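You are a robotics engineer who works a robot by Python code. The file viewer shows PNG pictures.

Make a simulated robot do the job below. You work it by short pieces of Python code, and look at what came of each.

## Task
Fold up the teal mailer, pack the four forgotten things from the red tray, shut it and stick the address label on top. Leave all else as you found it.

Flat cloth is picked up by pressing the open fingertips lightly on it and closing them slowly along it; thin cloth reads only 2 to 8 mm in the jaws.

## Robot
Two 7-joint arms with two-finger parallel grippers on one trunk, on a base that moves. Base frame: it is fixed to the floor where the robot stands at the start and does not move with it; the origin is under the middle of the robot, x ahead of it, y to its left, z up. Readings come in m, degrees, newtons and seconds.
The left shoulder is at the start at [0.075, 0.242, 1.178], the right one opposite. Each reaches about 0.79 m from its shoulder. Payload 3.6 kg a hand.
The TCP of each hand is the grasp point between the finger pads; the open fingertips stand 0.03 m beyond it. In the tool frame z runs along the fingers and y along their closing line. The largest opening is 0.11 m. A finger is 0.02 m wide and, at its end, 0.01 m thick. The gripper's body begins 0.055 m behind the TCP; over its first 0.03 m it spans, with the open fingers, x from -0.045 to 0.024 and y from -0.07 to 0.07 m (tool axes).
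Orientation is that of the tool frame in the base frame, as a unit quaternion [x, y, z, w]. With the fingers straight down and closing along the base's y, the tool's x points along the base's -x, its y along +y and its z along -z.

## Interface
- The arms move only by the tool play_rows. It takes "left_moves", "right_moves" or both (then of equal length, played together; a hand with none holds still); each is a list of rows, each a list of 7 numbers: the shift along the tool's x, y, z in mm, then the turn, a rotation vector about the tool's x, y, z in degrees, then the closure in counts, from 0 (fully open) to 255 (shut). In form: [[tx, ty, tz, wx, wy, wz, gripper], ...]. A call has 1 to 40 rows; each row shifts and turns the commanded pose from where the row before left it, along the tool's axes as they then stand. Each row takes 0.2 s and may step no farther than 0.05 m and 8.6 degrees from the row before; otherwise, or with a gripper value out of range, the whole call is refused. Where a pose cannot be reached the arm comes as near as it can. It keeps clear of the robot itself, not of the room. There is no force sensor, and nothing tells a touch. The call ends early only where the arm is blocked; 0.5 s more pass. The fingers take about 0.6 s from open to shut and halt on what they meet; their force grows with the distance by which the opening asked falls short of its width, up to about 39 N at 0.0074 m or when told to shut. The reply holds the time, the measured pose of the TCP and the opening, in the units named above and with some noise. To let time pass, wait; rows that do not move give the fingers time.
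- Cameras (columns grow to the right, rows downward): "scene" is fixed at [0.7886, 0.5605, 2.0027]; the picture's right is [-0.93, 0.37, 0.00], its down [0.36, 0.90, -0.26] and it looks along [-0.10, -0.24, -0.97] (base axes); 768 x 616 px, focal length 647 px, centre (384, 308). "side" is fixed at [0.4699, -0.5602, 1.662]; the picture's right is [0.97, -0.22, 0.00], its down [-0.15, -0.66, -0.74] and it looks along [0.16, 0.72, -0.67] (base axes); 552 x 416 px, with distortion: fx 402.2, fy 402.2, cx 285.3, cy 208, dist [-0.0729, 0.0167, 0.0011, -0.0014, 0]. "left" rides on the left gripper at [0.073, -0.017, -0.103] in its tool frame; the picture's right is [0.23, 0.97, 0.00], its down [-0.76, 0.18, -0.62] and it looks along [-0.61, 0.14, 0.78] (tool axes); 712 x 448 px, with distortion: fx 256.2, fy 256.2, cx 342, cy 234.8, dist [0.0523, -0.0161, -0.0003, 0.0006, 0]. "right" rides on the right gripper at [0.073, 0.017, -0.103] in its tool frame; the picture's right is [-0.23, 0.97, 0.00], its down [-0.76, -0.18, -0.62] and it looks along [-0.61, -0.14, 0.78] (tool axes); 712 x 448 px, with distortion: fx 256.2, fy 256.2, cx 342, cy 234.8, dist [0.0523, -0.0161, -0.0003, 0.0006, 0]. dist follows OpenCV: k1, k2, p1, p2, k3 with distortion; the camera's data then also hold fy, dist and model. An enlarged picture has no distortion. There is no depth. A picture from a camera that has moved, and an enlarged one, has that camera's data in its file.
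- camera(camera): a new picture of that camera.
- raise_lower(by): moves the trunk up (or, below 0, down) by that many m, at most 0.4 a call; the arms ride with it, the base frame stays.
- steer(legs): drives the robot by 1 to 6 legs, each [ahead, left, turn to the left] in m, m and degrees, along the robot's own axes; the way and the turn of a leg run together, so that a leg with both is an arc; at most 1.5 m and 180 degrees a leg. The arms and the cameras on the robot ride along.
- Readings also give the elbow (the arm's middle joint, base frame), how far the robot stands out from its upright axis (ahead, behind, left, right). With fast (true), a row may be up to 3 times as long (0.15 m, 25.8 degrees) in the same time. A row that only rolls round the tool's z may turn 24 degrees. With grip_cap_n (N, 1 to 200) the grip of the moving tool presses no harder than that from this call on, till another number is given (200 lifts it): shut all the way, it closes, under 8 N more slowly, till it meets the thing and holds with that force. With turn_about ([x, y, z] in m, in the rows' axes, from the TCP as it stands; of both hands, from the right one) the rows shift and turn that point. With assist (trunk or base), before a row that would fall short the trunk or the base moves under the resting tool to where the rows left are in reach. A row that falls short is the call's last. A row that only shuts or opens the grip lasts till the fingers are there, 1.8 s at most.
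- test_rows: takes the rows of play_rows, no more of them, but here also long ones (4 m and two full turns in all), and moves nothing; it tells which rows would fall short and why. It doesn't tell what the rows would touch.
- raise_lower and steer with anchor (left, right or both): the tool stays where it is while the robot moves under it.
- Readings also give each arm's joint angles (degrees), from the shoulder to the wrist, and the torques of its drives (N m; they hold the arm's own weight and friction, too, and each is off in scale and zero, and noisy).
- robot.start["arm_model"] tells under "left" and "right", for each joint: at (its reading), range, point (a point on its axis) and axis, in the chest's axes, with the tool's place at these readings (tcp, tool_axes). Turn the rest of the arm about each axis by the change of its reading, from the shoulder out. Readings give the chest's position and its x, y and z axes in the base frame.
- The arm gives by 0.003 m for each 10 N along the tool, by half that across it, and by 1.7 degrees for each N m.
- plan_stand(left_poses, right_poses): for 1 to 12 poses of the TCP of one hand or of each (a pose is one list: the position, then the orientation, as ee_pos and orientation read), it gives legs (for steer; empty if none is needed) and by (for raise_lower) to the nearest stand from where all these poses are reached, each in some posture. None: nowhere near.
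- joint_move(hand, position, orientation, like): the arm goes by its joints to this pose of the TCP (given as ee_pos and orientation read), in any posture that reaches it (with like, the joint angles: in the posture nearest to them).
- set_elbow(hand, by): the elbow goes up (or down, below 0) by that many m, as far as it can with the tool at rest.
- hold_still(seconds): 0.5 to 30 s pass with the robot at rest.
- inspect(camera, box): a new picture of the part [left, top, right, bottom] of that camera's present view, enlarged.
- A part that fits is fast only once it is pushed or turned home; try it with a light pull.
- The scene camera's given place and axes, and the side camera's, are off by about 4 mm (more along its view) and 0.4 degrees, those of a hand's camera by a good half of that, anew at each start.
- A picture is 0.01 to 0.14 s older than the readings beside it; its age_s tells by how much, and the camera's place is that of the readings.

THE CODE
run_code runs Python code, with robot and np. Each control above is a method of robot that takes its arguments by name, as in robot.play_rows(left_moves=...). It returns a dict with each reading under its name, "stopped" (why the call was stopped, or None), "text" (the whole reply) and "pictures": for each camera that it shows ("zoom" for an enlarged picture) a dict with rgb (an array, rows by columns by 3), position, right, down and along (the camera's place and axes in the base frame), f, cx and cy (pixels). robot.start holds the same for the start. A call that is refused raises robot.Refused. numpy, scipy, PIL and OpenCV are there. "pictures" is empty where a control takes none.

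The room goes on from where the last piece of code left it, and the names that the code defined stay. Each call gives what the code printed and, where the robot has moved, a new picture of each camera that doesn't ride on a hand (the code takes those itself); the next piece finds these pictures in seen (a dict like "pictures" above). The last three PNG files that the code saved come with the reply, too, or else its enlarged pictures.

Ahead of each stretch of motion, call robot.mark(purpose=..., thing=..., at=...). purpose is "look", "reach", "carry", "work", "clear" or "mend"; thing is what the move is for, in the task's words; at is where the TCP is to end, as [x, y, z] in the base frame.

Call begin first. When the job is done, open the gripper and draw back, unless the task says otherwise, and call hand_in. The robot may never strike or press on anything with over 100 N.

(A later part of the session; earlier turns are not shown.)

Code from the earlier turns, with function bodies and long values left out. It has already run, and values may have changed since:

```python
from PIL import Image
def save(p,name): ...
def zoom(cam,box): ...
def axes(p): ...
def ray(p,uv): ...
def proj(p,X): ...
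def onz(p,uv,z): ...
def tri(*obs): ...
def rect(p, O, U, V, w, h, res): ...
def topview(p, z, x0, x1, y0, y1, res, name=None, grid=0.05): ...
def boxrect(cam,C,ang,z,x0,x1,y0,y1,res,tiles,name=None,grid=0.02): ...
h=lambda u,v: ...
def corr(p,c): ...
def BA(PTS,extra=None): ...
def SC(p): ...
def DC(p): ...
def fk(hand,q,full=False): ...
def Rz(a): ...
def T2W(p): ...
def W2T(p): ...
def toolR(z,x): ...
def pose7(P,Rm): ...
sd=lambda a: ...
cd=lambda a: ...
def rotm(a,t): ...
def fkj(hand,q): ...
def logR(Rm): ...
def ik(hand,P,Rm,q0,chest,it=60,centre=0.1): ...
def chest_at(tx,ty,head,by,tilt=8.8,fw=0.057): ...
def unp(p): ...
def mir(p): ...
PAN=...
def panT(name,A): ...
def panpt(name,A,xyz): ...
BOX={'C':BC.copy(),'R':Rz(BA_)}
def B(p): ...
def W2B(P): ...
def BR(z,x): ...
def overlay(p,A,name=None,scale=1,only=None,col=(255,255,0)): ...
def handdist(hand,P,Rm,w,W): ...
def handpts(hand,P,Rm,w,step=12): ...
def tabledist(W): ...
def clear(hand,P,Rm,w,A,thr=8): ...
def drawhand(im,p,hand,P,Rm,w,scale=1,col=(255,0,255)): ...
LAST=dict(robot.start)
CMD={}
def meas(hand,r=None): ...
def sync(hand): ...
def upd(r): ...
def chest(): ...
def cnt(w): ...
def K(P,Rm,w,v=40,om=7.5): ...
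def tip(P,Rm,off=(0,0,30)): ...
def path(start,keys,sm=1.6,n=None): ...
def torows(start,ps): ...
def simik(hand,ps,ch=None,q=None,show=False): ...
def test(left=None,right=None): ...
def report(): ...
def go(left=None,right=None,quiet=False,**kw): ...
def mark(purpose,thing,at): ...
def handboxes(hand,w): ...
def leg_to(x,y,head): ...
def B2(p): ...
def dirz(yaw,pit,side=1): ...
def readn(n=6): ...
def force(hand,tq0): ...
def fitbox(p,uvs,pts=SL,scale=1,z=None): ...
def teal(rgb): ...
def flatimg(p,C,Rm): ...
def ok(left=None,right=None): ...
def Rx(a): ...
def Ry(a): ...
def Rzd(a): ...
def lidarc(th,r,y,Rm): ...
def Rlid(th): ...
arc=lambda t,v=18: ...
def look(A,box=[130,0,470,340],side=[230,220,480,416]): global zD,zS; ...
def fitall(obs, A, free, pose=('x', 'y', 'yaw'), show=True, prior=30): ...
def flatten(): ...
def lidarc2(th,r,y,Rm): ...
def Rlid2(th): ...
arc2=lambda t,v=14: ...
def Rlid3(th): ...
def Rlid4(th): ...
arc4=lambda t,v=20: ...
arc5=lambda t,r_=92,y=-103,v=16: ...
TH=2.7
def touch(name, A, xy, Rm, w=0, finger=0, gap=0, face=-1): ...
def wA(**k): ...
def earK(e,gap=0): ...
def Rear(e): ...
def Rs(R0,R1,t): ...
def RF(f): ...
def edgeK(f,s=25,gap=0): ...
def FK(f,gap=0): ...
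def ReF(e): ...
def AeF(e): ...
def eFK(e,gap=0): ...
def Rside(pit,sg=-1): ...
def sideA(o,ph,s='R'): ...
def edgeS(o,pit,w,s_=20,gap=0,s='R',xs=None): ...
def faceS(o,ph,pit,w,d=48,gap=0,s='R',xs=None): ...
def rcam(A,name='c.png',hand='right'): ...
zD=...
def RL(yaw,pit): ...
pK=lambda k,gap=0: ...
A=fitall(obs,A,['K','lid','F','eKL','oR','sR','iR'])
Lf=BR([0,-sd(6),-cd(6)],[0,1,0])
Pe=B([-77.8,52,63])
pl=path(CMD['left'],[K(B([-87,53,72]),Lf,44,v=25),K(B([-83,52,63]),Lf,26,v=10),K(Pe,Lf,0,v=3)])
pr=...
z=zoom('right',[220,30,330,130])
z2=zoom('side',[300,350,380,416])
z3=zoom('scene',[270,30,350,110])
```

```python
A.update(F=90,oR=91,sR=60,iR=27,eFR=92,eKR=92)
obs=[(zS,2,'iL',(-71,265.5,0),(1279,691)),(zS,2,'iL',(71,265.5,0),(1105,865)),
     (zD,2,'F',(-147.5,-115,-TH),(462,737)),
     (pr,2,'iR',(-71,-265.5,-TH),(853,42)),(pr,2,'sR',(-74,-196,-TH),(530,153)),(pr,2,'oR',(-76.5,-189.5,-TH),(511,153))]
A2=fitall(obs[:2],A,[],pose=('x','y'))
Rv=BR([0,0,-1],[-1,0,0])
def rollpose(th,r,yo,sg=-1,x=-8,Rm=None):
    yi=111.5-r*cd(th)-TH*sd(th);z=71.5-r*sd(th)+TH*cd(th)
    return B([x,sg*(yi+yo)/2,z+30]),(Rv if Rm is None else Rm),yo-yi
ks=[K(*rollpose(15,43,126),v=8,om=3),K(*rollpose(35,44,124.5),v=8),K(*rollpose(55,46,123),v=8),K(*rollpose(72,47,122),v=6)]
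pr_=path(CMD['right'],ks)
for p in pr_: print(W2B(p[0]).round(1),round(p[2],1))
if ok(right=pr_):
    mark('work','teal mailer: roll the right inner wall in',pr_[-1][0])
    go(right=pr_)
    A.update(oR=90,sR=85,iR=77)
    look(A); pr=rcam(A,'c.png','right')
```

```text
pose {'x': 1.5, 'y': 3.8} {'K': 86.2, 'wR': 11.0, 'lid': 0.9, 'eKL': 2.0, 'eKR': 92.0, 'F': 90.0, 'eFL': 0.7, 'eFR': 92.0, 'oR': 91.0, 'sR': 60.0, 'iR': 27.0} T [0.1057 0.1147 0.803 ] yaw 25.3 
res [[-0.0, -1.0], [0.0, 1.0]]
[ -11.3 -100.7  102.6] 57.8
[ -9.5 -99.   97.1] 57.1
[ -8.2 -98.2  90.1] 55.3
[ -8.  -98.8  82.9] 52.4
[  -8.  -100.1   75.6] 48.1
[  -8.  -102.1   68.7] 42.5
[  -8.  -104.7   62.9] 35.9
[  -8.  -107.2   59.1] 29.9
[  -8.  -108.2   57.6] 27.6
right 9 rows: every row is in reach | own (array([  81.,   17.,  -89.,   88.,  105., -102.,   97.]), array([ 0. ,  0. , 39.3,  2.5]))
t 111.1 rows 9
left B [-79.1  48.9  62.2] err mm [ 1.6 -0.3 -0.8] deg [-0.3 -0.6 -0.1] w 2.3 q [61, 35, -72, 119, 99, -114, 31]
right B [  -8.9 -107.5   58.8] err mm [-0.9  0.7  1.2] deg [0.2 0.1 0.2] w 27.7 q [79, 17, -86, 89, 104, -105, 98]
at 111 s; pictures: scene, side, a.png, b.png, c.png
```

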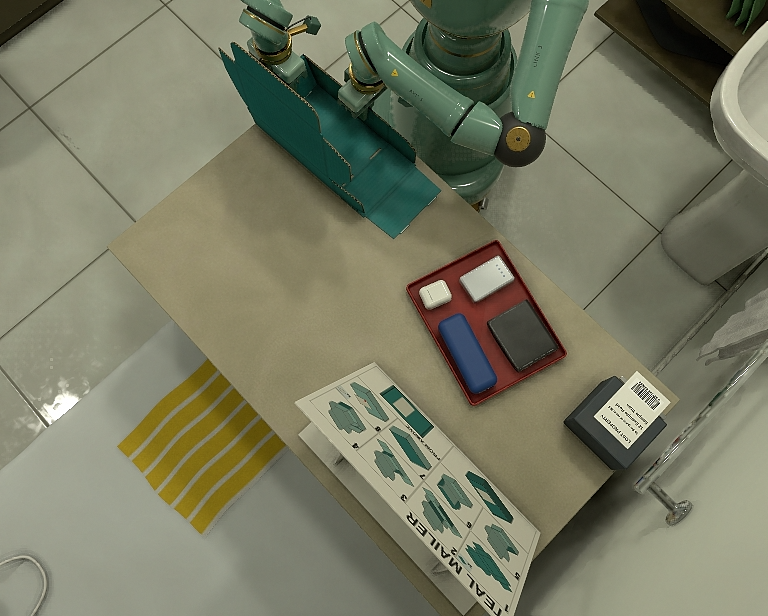

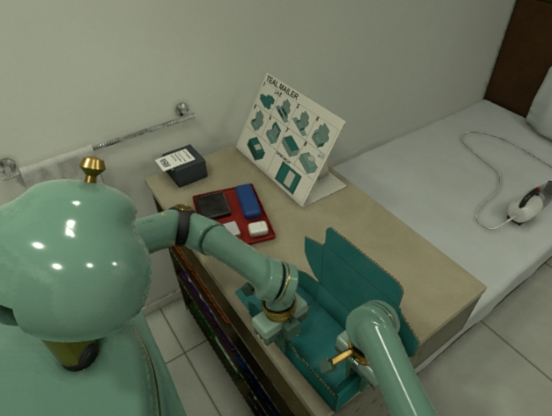

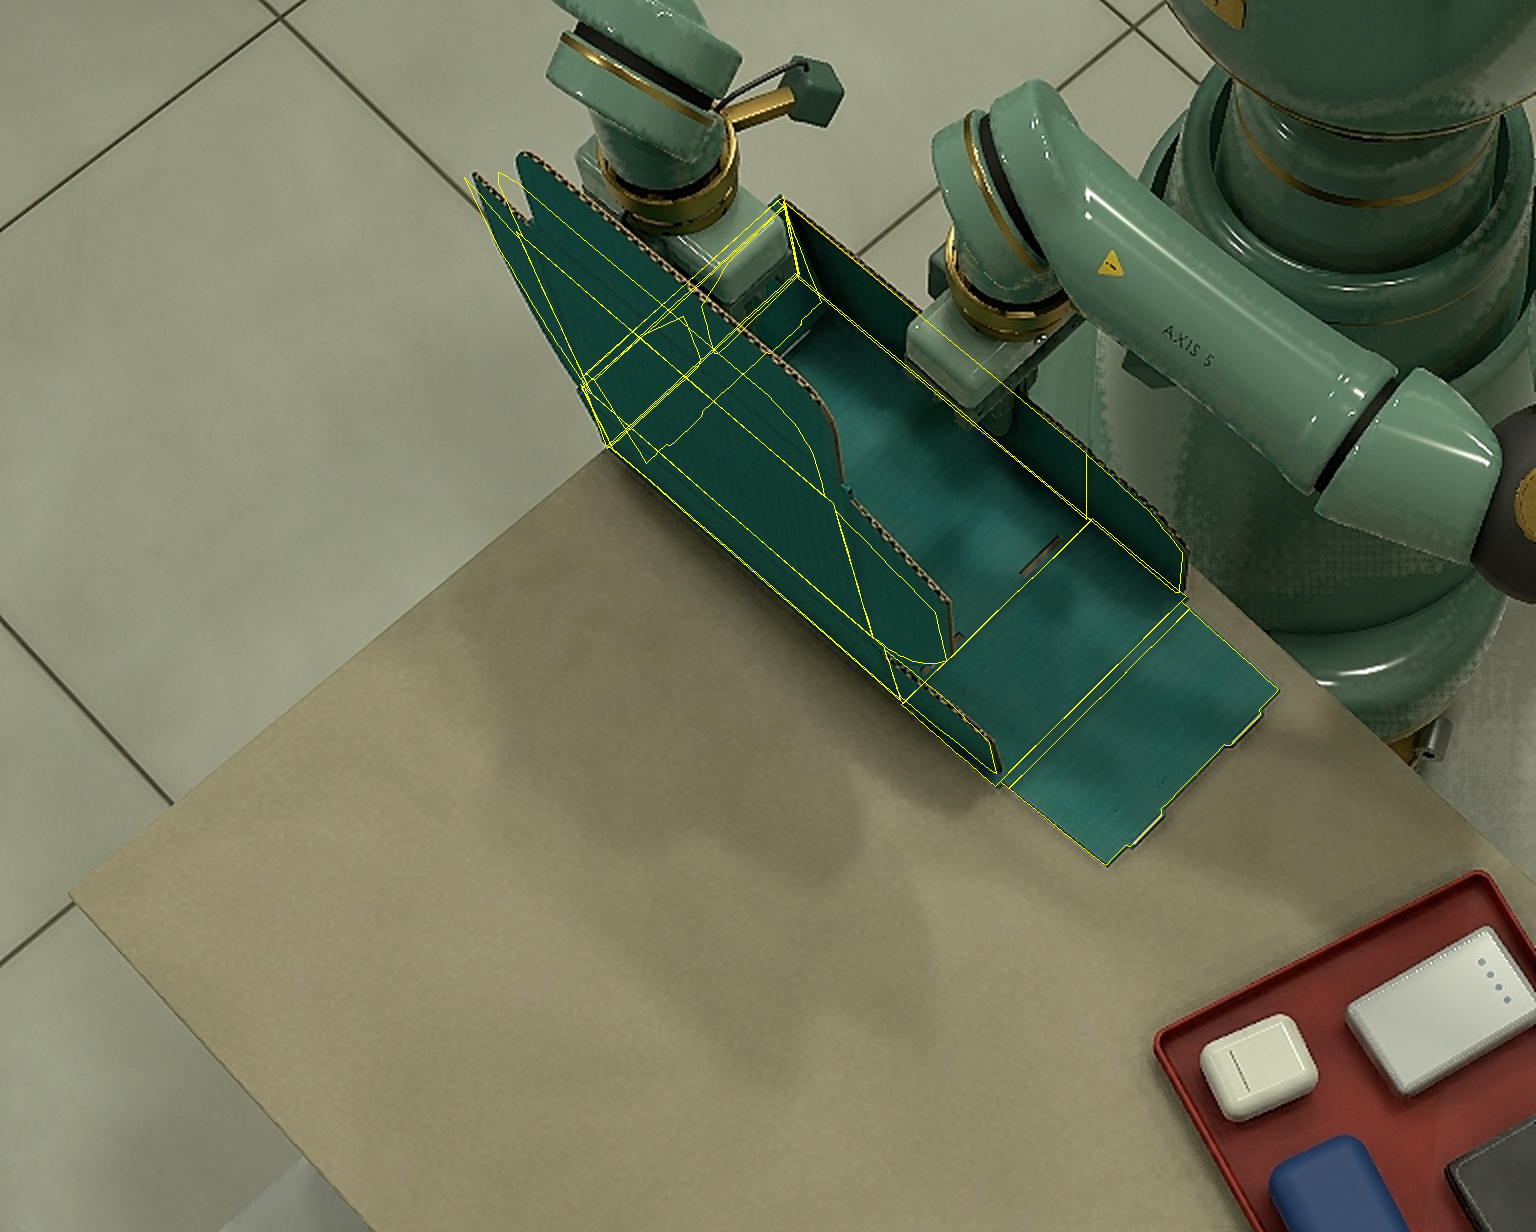

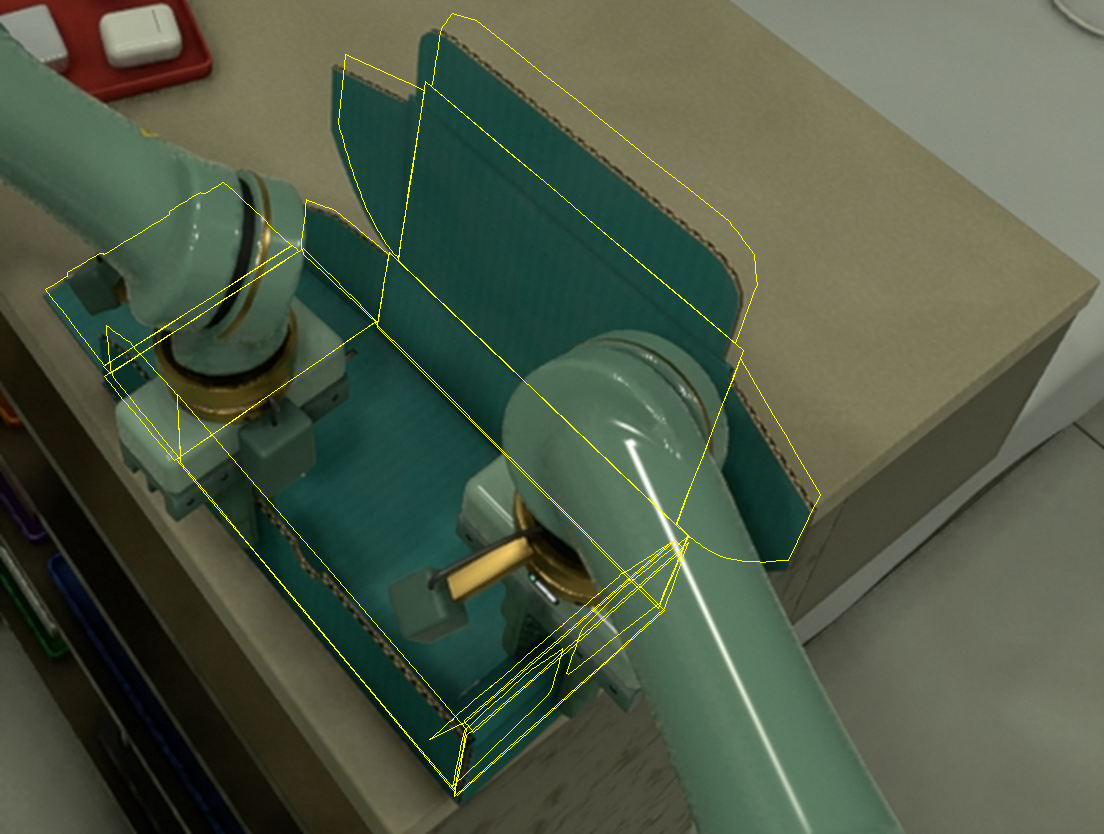

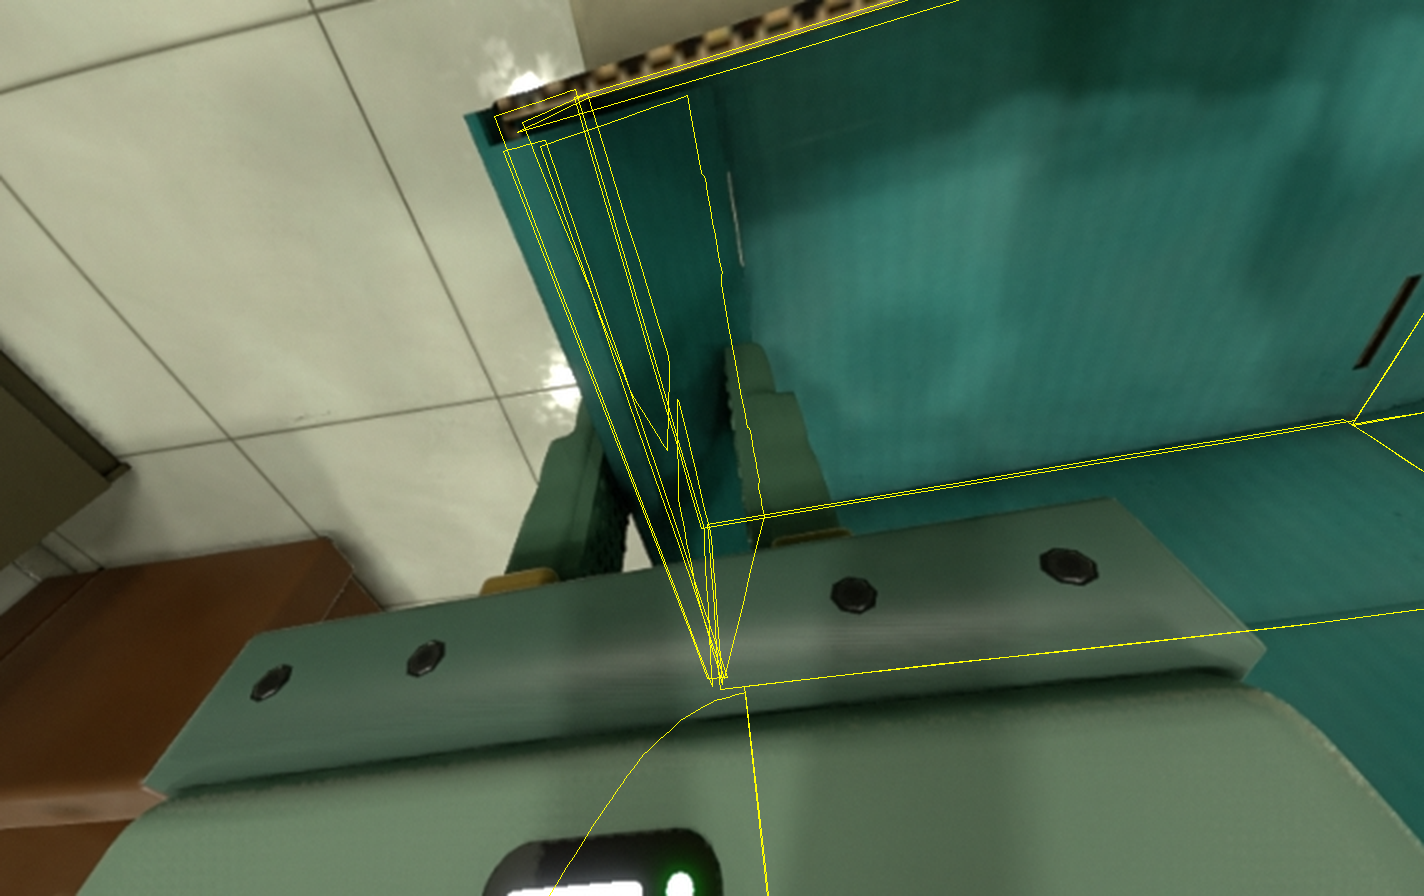

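```python
ks=[K(B([-8,-113.5,55]),Rv,17,v=3),K(B([-8,-116.5,54]),Rv,0,v=2)]
pr_=path(CMD['right'],ks)
for p in pr_: print(W2B(p[0]).round(1),round(p[2],1))
if ok(right=pr_):
    mark('work','teal mailer: press the right inner wall home',pr_[-1][0])
    go(right=pr_+[pr_[-1]]*2)
    A.update(oR=90,sR=90,iR=90,K=89.5,eKR=90,eFR=90)
    look(A); pr=rcam(A,'c.png','right')
```

```text
[  -8.  -108.9   57.3] 26.2
[  -8.  -110.7   56.4] 22.7
[  -8.  -112.9   55.4] 17.3
[  -8.  -114.7   54.6] 9.8
[  -8.  -116.    54.2] 2.7
[  -8.  -116.5   54. ] 0.0
right 6 rows: every row is in reach | own (array([  79.,   19.,  -88.,   89.,  104., -104.,   96.]), array([ 0. ,  0. , 40.4,  0.5]))
t 113.3 rows 8
left B [-79.1  50.2  62.4] err mm [ 1.7  1.  -0.6] deg [-0.1 -0.4  0.3] w 2.3 q [61, 35, -72, 118, 99, -114, 31]
right B [  -8.7 -115.4   58.1] err mm [-0.7  1.1  4.1] deg [0.1 0.1 0.3] w 8.2 q [79, 18, -86, 89, 104, -105, 97]
at 113 s; pictures: scene, side, a.png, b.png, c.png
```

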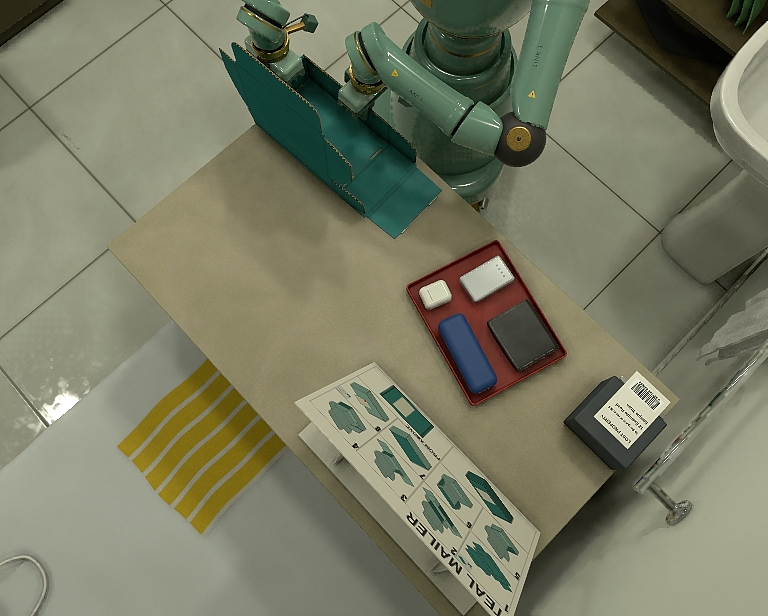

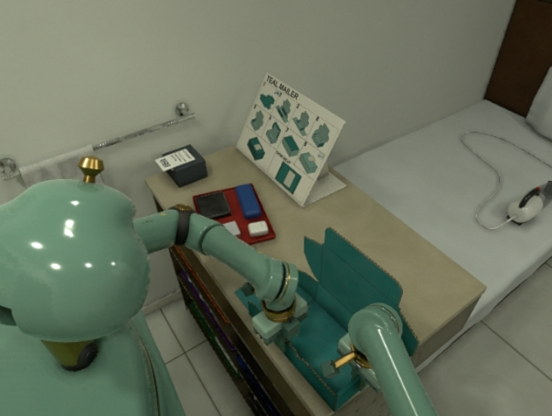

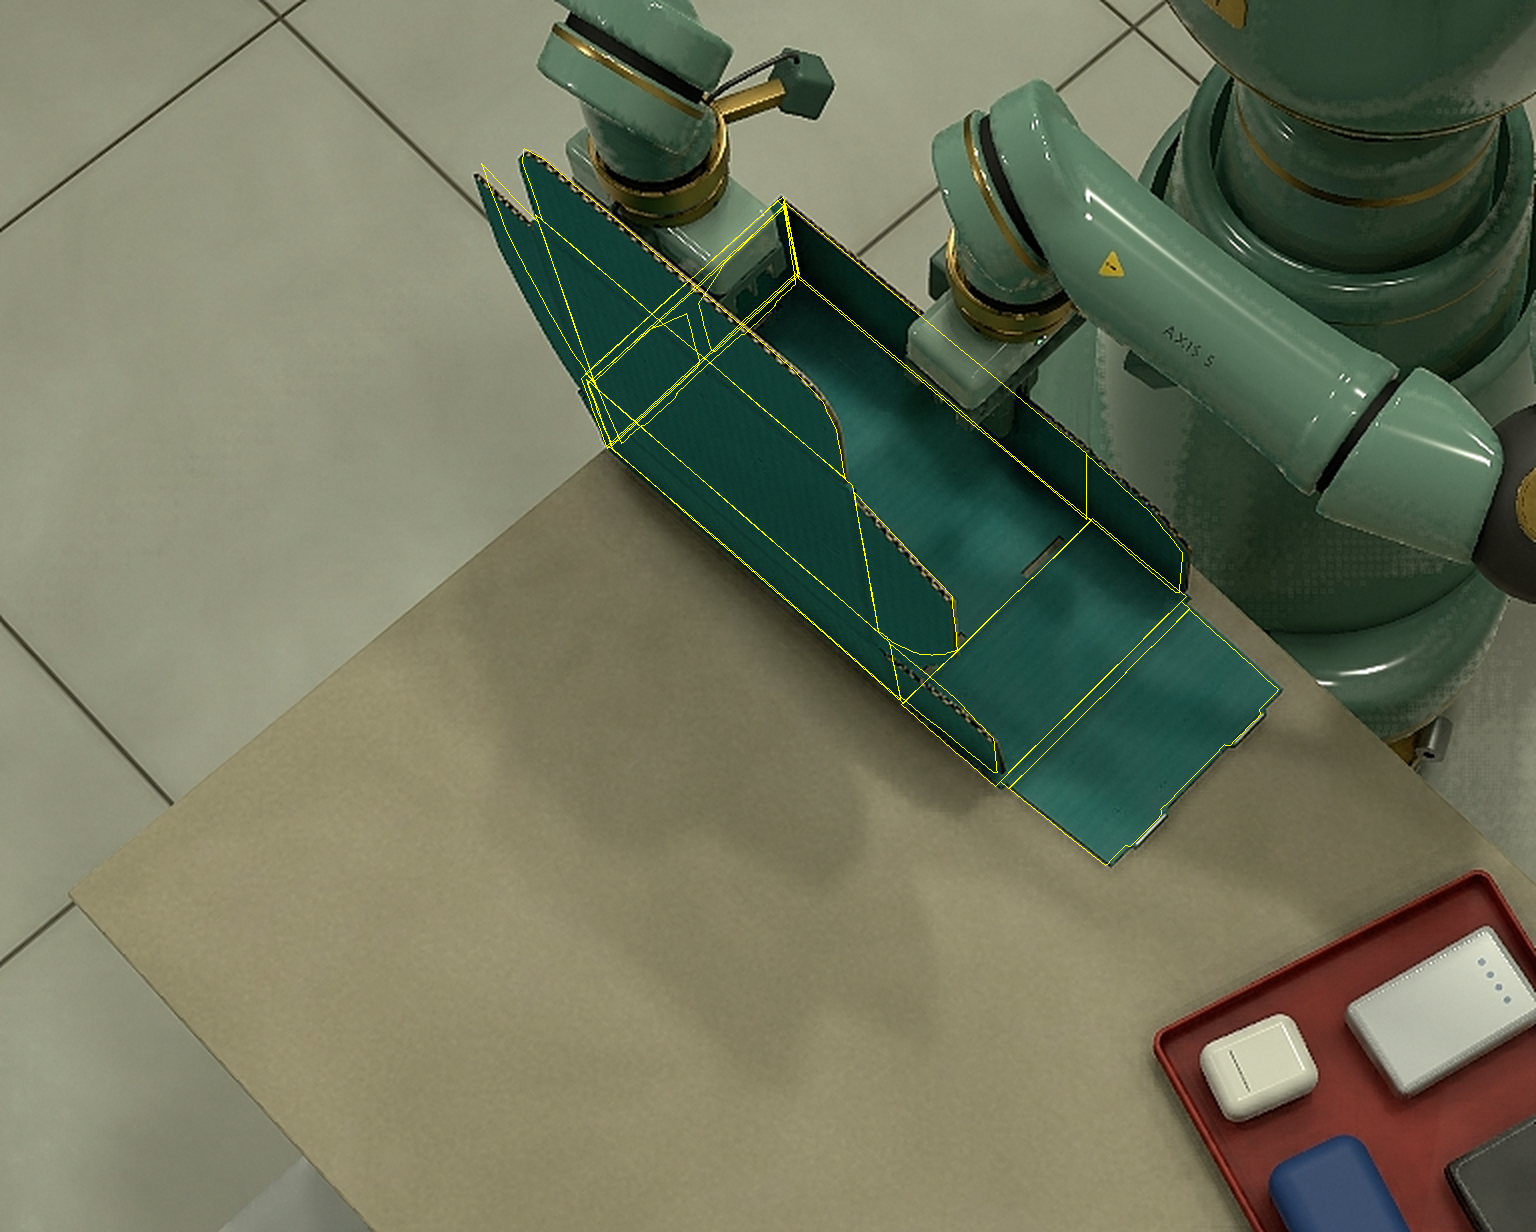

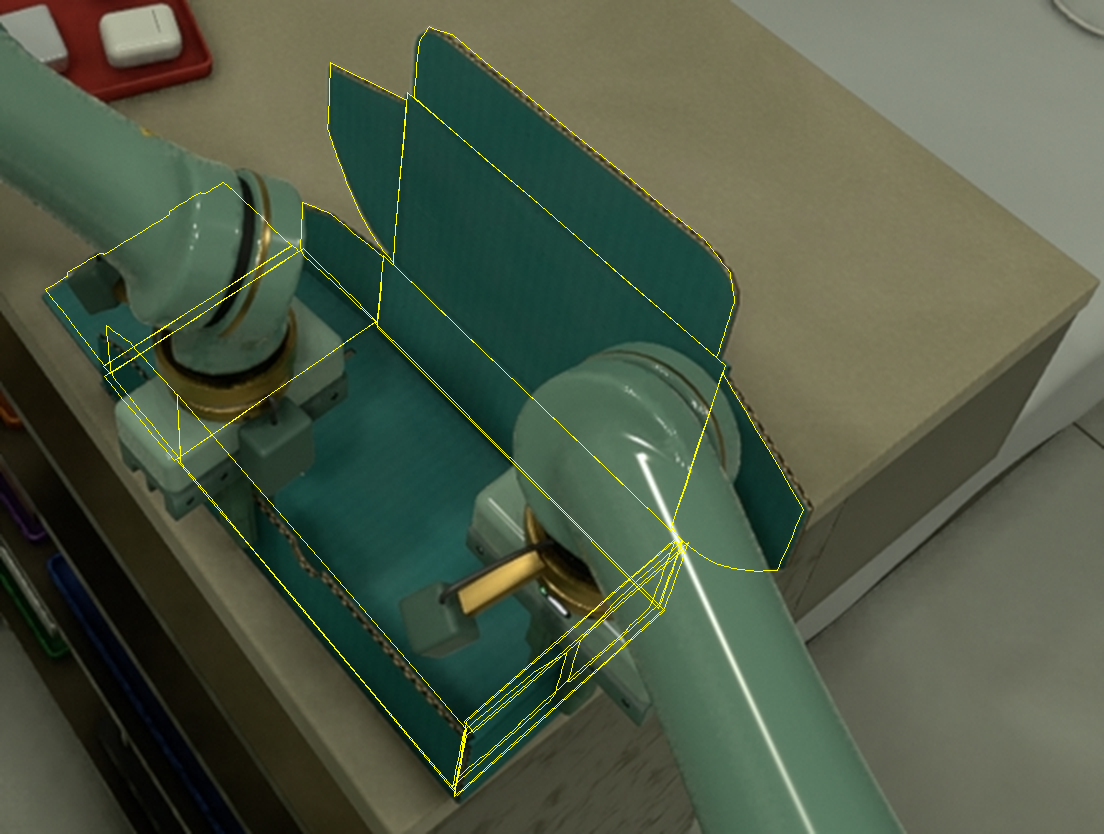

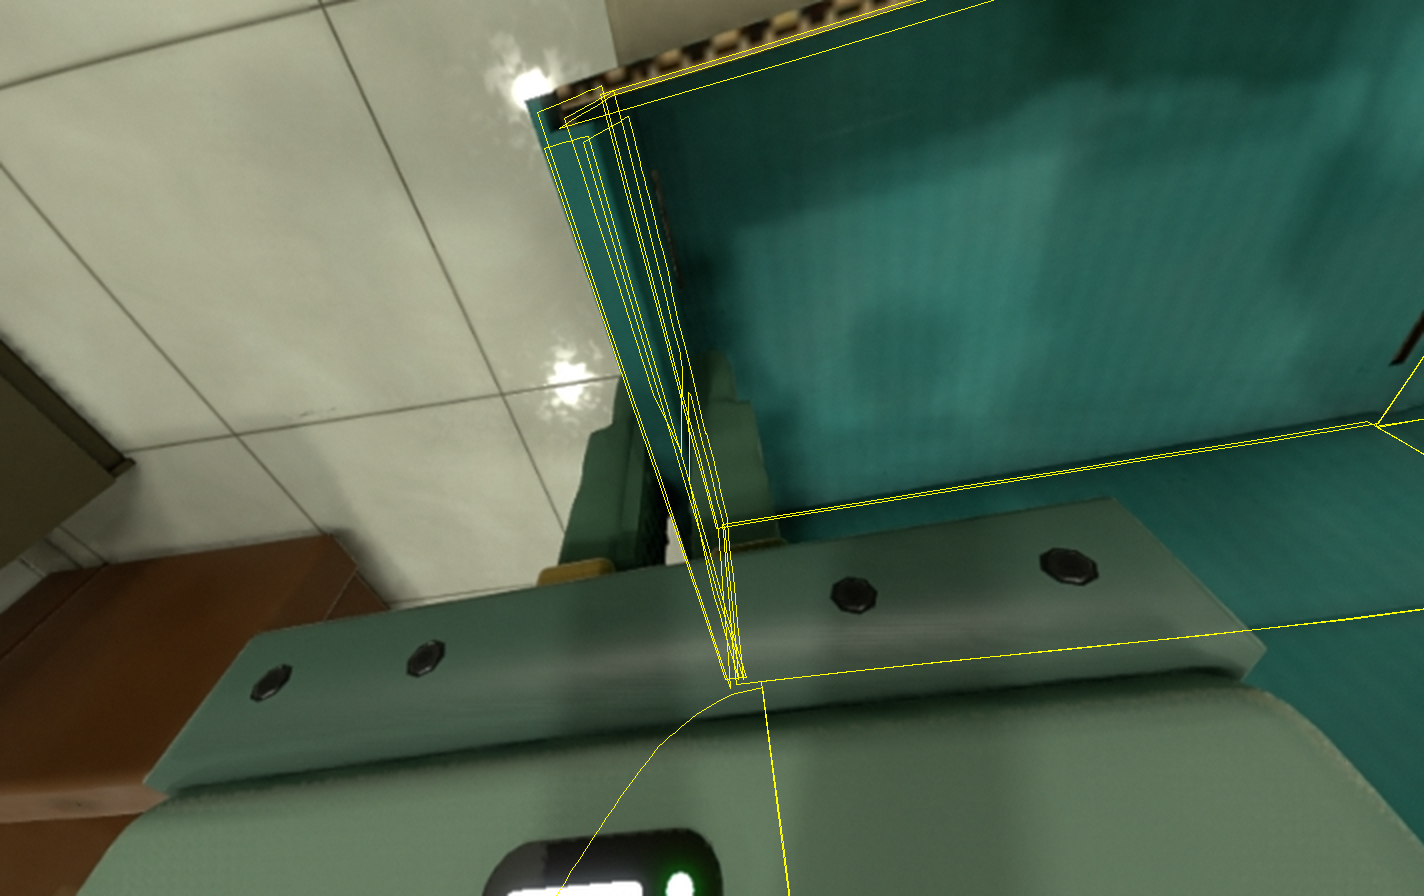

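```python
print(LAST['text'])
z=zoom('right',[270,30,400,160]); 
def bright(a,g=0.55): return (255*(a/255.)**g).astype(np.uint8)
Image.fromarray(bright(z['rgb'])).save('c.png')
z3=zoom('scene',[285,50,335,100]); Image.fromarray(bright(z3['rgb'])).save('a.png')
z2=zoom('left',[280,220,450,300]); Image.fromarray(bright(z2['rgb'])).save('b.png')
```

```text
time: 113.3
left_ee_pos: [0.5682, -0.12, 0.8654]
left_orientation: [0.532, 0.845, -0.025, 0.047]
left_gripper_width: 0.0023
left_joint angles: [61.3, 34.9, -71.8, 118.4, 99.0, -114.3, 30.9]
left_joint torques: [10.71, -0.25, 4.32, 3.36, 0.23, 0.17, 0.07]
left_elbow: [0.3857, 0.1231, 1.0241]
right_ee_pos: [0.7027, -0.2396, 0.8611]
right_orientation: [-0.222, 0.975, 0.001, -0.001]
right_gripper_width: 0.0082
right_joint angles: [78.6, 18.4, -86.1, 89.2, 104.1, -105.3, 97.0]
right_joint torques: [11.01, 1.66, 5.42, 0.46, -0.47, -0.26, 0.42]
right_elbow: [0.6726, -0.5285, 1.0762]
right joints allow a turn about the tool's z of: [80.0, -270.0]
trunk travel left (down, up): [-0.294, 0.469]
robot x, y, heading: [0.2298, -0.3469, 18.6]
stands out: [0.537, 0.282, 0.466, 0.374]
chest position: [0.2815, -0.328, 1.1811]
chest axes: [[0.9364, 0.3163, -0.1518], [-0.32, 0.9474, -0.0004], [0.1437, 0.0489, 0.9884]]
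at 113 s; pictures: c.png, a.png, b.png
```

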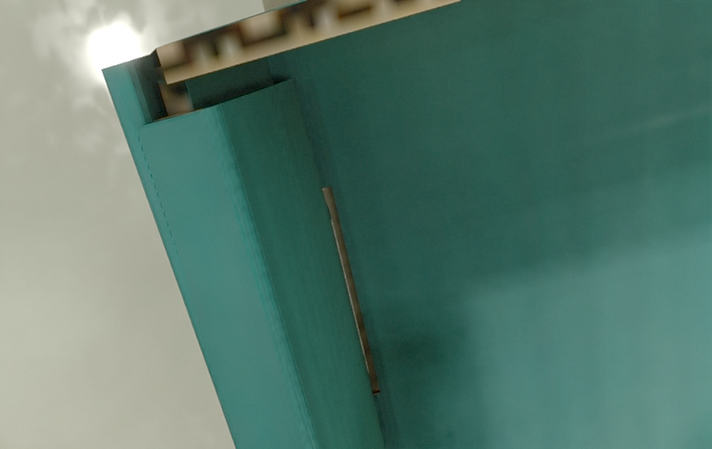

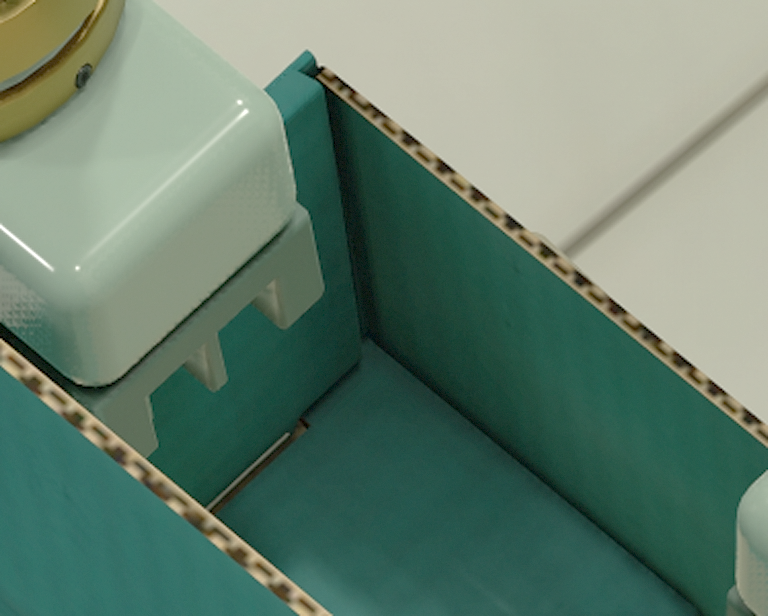

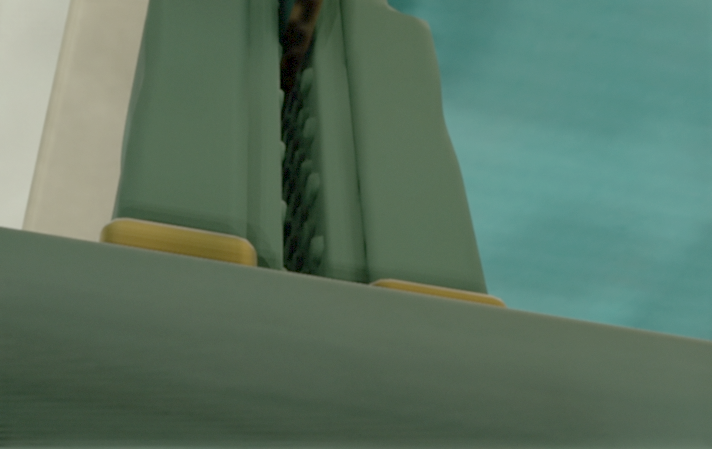

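```python
A.update(wR=4,lid=0.5,eKL=2,eFL=1)
obs=[(zS,2,'iL',(-71,265.5,0),(1280,690)),(zS,2,'iL',(71,265.5,0),(1109,865))]
print(PAN['wL'][3],PAN['eKL'][3])
def REar(t,psi): return BOX['R']@Rzd(psi)@toolR([0,-sd(t),-cd(t)],[0,cd(t),-sd(t)])
def earpose(a,psi,t,w,z=42):
    Rm=REar(t,psi); return B([a[0],a[1],z])-Rm@np.array([-10,-w/2,30])/1000,Rm,w
def earang(P,Rm,w):
    o=[]
    for f,hx in ((-1,-76.5),(1,76.5)):
        cs=np.array([W2B(P+Rm@np.array([a,f*b,30])/1000) for a in(-10,10) for b in (w/2,w/2+10)])
        dx=(cs[:,0]-hx)*(-f);dy=cs[:,1]-115;r=np.hypot(dx,dy);e=np.degrees(np.arctan2(dx,dy))+np.degrees(np.arcsin(np.minimum(1,TH/r)))
        k=e.argmax();o+= [round(e[k]),round(r[k])]
    return o
kk=[earpose((-88,75),0,8,50,z=38),earpose((-87,140),12,20,110),earpose((-50,152),27,30,110),earpose((-24,146),29,30,110),earpose((-11,139),29,30,110),
    earpose((-20,135),17,30,110),earpose((-33,140),11,27,88),earpose((-36,132),0,22,72),earpose((-36,72),0,20,72)]
vs=[25,30,25,15,8,12,15,15,12]
pl=path(CMD['left'],[K(*k,v=v,om=5) for k,v in zip(kk,vs)],sm=1.2)
for p in pl:
    ea=earang(*p); A3=wA(eFL=max(0,ea[0]) if ea[1]<74 else 0,eKL=2)
    Bc=W2B(p[0]+p[1]@np.array([-10,p[2]/2,30])/1000)
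    print(W2B(p[0]).round(),round(p[2]),ea,'Bcorner',Bc.round(),clear('left',*p,A3,9))
ok(left=pl)
```

```text
[(150, 107), (152, 117), (158, 128), (167, 139), (180, 149), (195, 159), (213, 169), (269, 169), (291, 107)] [(80, 115), (80, 184), (84, 187), (130, 187), (143, 162), (146, 115)]
[-77.  59.  64.] 12 [-159, 52, 118, 154] Bcorner [-71.  45.  35.] ['F/r+ 5']
[-67.  81.  66.] 39 [-141, 35, 114, 124] Bcorner [-47.  67.  37.] []
[-58. 104.  66.] 61 [-104, 24, 106, 97] Bcorner [-27.  90.  39.] []
[-51. 128.  67.] 78 [-41, 18, 92, 87] Bcorner [-10. 115.  40.] []
[-43. 151.  67.] 96 [-21, 33, 72, 74] Bcorner [  7. 141.  41.] []
[-36. 171.  66.] 108 [-12, 25, 51, 73] Bcorner [ 21. 163.  42.] []
[-29. 180.  66.] 110 [8, 29, 40, 76] Bcorner [ 30. 175.  42.] ['eFL/f- 4']
[-22. 187.  65.] 110 [24, 34, 31, 81] Bcorner [ 37. 186.  42.] ['eFL/f- 4']
[-15. 194.  63.] 110 [35, 41, 23, 105] Bcorner [ 45. 197.  42.] ['eFL/f- 4']
[ -4. 196.  63.] 110 [48, 49, 17, 105] Bcorner [ 56. 201.  42.] ['eFL/f- 4']
[ 10. 194.  63.] 110 [60, 59, 10, 101] Bcorner [ 69. 199.  42.] ['eFL/f- 4']
[ 19. 190.  63.] 110 [68, 55, 6, 97] Bcorner [ 78. 196.  42.] ['eFL/f- 4']
[ 24. 186.  63.] 110 [73, 58, 2, 92] Bcorner [ 84. 191.  42.] ['eFL/f- 4']
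[ 26. 181.  63.] 110 [74, 56, 1, 83] Bcorner [ 86. 182.  42.] ['eFL/f- 4', 'eKL/f+ 9']
[ 25. 176.  63.] 110 [73, 51, 0, 73] Bcorner [ 85. 172.  42.] ['eFL/f- 4', 'eKL/f+ 6']
[ 18. 172.  63.] 101 [69, 56, 10, 65] Bcorner [ 72. 163.  42.] ['eFL/f- 4', 'eKL/f+ -5']
[  6. 169.  64.] 88 [64, 50, 34, 46] Bcorner [ 54. 154.  42.] ['eFL/f- 3']
[  3. 162.  65.] 80 [66, 47, 51, 43] Bcorner [ 45. 144.  42.] ['eFL/f- 4']
[  1. 154.  66.] 74 [70, 44, 67, 43] Bcorner [ 38. 134.  42.] ['eFL/f- 4']
[ -0. 144.  66.] 72 [82, 41, 82, 41] Bcorner [ 36. 123.  42.] ['eFL/f- 4']
[ -0. 132.  66.] 72 [101, 31, 101, 31] Bcorner [ 36. 112.  42.] ['eFL/f- 4']
[ -0. 120.  66.] 72 [121, 34, 121, 34] Bcorner [ 36. 100.  42.] ['eFL/f- 4']
[ -0. 108.  67.] 72 [135, 41, 135, 41] Bcorner [36. 88. 42.] ['eFL/f- 4']
[ 0. 97. 67.] 72 [144, 49, 144, 49] Bcorner [36. 77. 42.] ['eFL/f- 3']
[-0. 92. 67.] 72 [148, 53, 148, 53] Bcorner [36. 72. 42.] ['eFL/f- 5']
left 25 rows: every row is in reach | own (array([ 62.,  45., -66., 106., 101., -91.,  -2.]), array([ 0. ,  0. , 23.8,  7. ]))
at 113 s; pictures: scene, side
```

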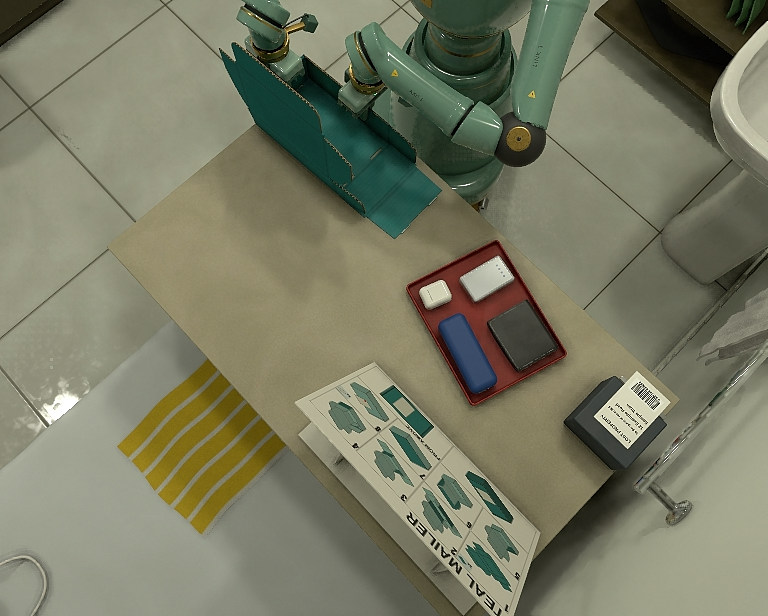

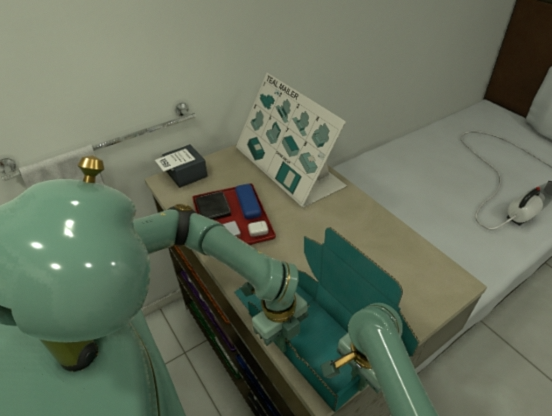

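```python
kk[0]=earpose((-103,70),0,8,64,z=38); kk[1]=earpose((-92,140),12,20,110)
vs=[12,30,25,15,8,12,15,15]
pl=path(CMD['left'],[K(*k,v=v,om=5) for k,v in zip(kk[:-1],vs)],sm=1.2)
pl=[CMD['left']]*2+pl
Pr=CMD['right'][0]
pr_=[(Pr+np.array([0,0,dz])/1000,Rv,0.) for dz in (-2,-4,-4,-4,-2,0,1)]
for p in pl[:9]: print(W2B(p[0]).round(),round(p[2]),'A inner x',round(W2B(p[0]+p[1]@np.array([-10,-p[2]/2,30])/1000)[0]))
if ok(left=pl,right=pr_):
    mark('work','teal mailer: fold the left ears in',pl[-1][0])
    go(left=pl,right=pr_)
    A.update(eFL=72,eKL=72)
    look(A); pl_=rcam(A,'c.png','left')
```

```text
[-81.  49.  63.] 0 A inner x -81
[-81.  49.  63.] 0 A inner x -81
[-79.  54.  63.] 9 A inner x -84
[-76.  65.  65.] 29 A inner x -91
[-73.  77.  66.] 50 A inner x -98
[-68.  94.  66.] 68 A inner x -102
[-60. 118.  66.] 82 A inner x -99
[-51. 144.  67.] 96 A inner x -96
[-43. 167.  67.] 107 A inner x -91
left 23 rows: every row is in reach | own (array([ 59.,  55., -63., 107., 105., -85., -13.]), array([ 0. ,  0. , 22.6,  6.9]))
right 7 rows: every row is in reach | own (array([  79.,   19.,  -88.,   89.,  104., -104.,   97.]), array([ 0. ,  0. , 41.4,  0.8]))
t 118.2 rows 23
left B [  0.9 151.9  63.9] err mm [ 0.9 -0.6 -2.2] deg [-0.  -0.1  0.2] w 72.0 q [52, 52, -54, 107, 104, -92, -12]
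right B [  -6.8 -117.    57.9] err mm [ 1.2 -0.5  2.9] deg [-0.  -0.1 -0.3] w 8.2 q [79, 19, -86, 89, 104, -105, 97]
at 118 s; pictures: scene, side, a.png, b.png, c.png
```

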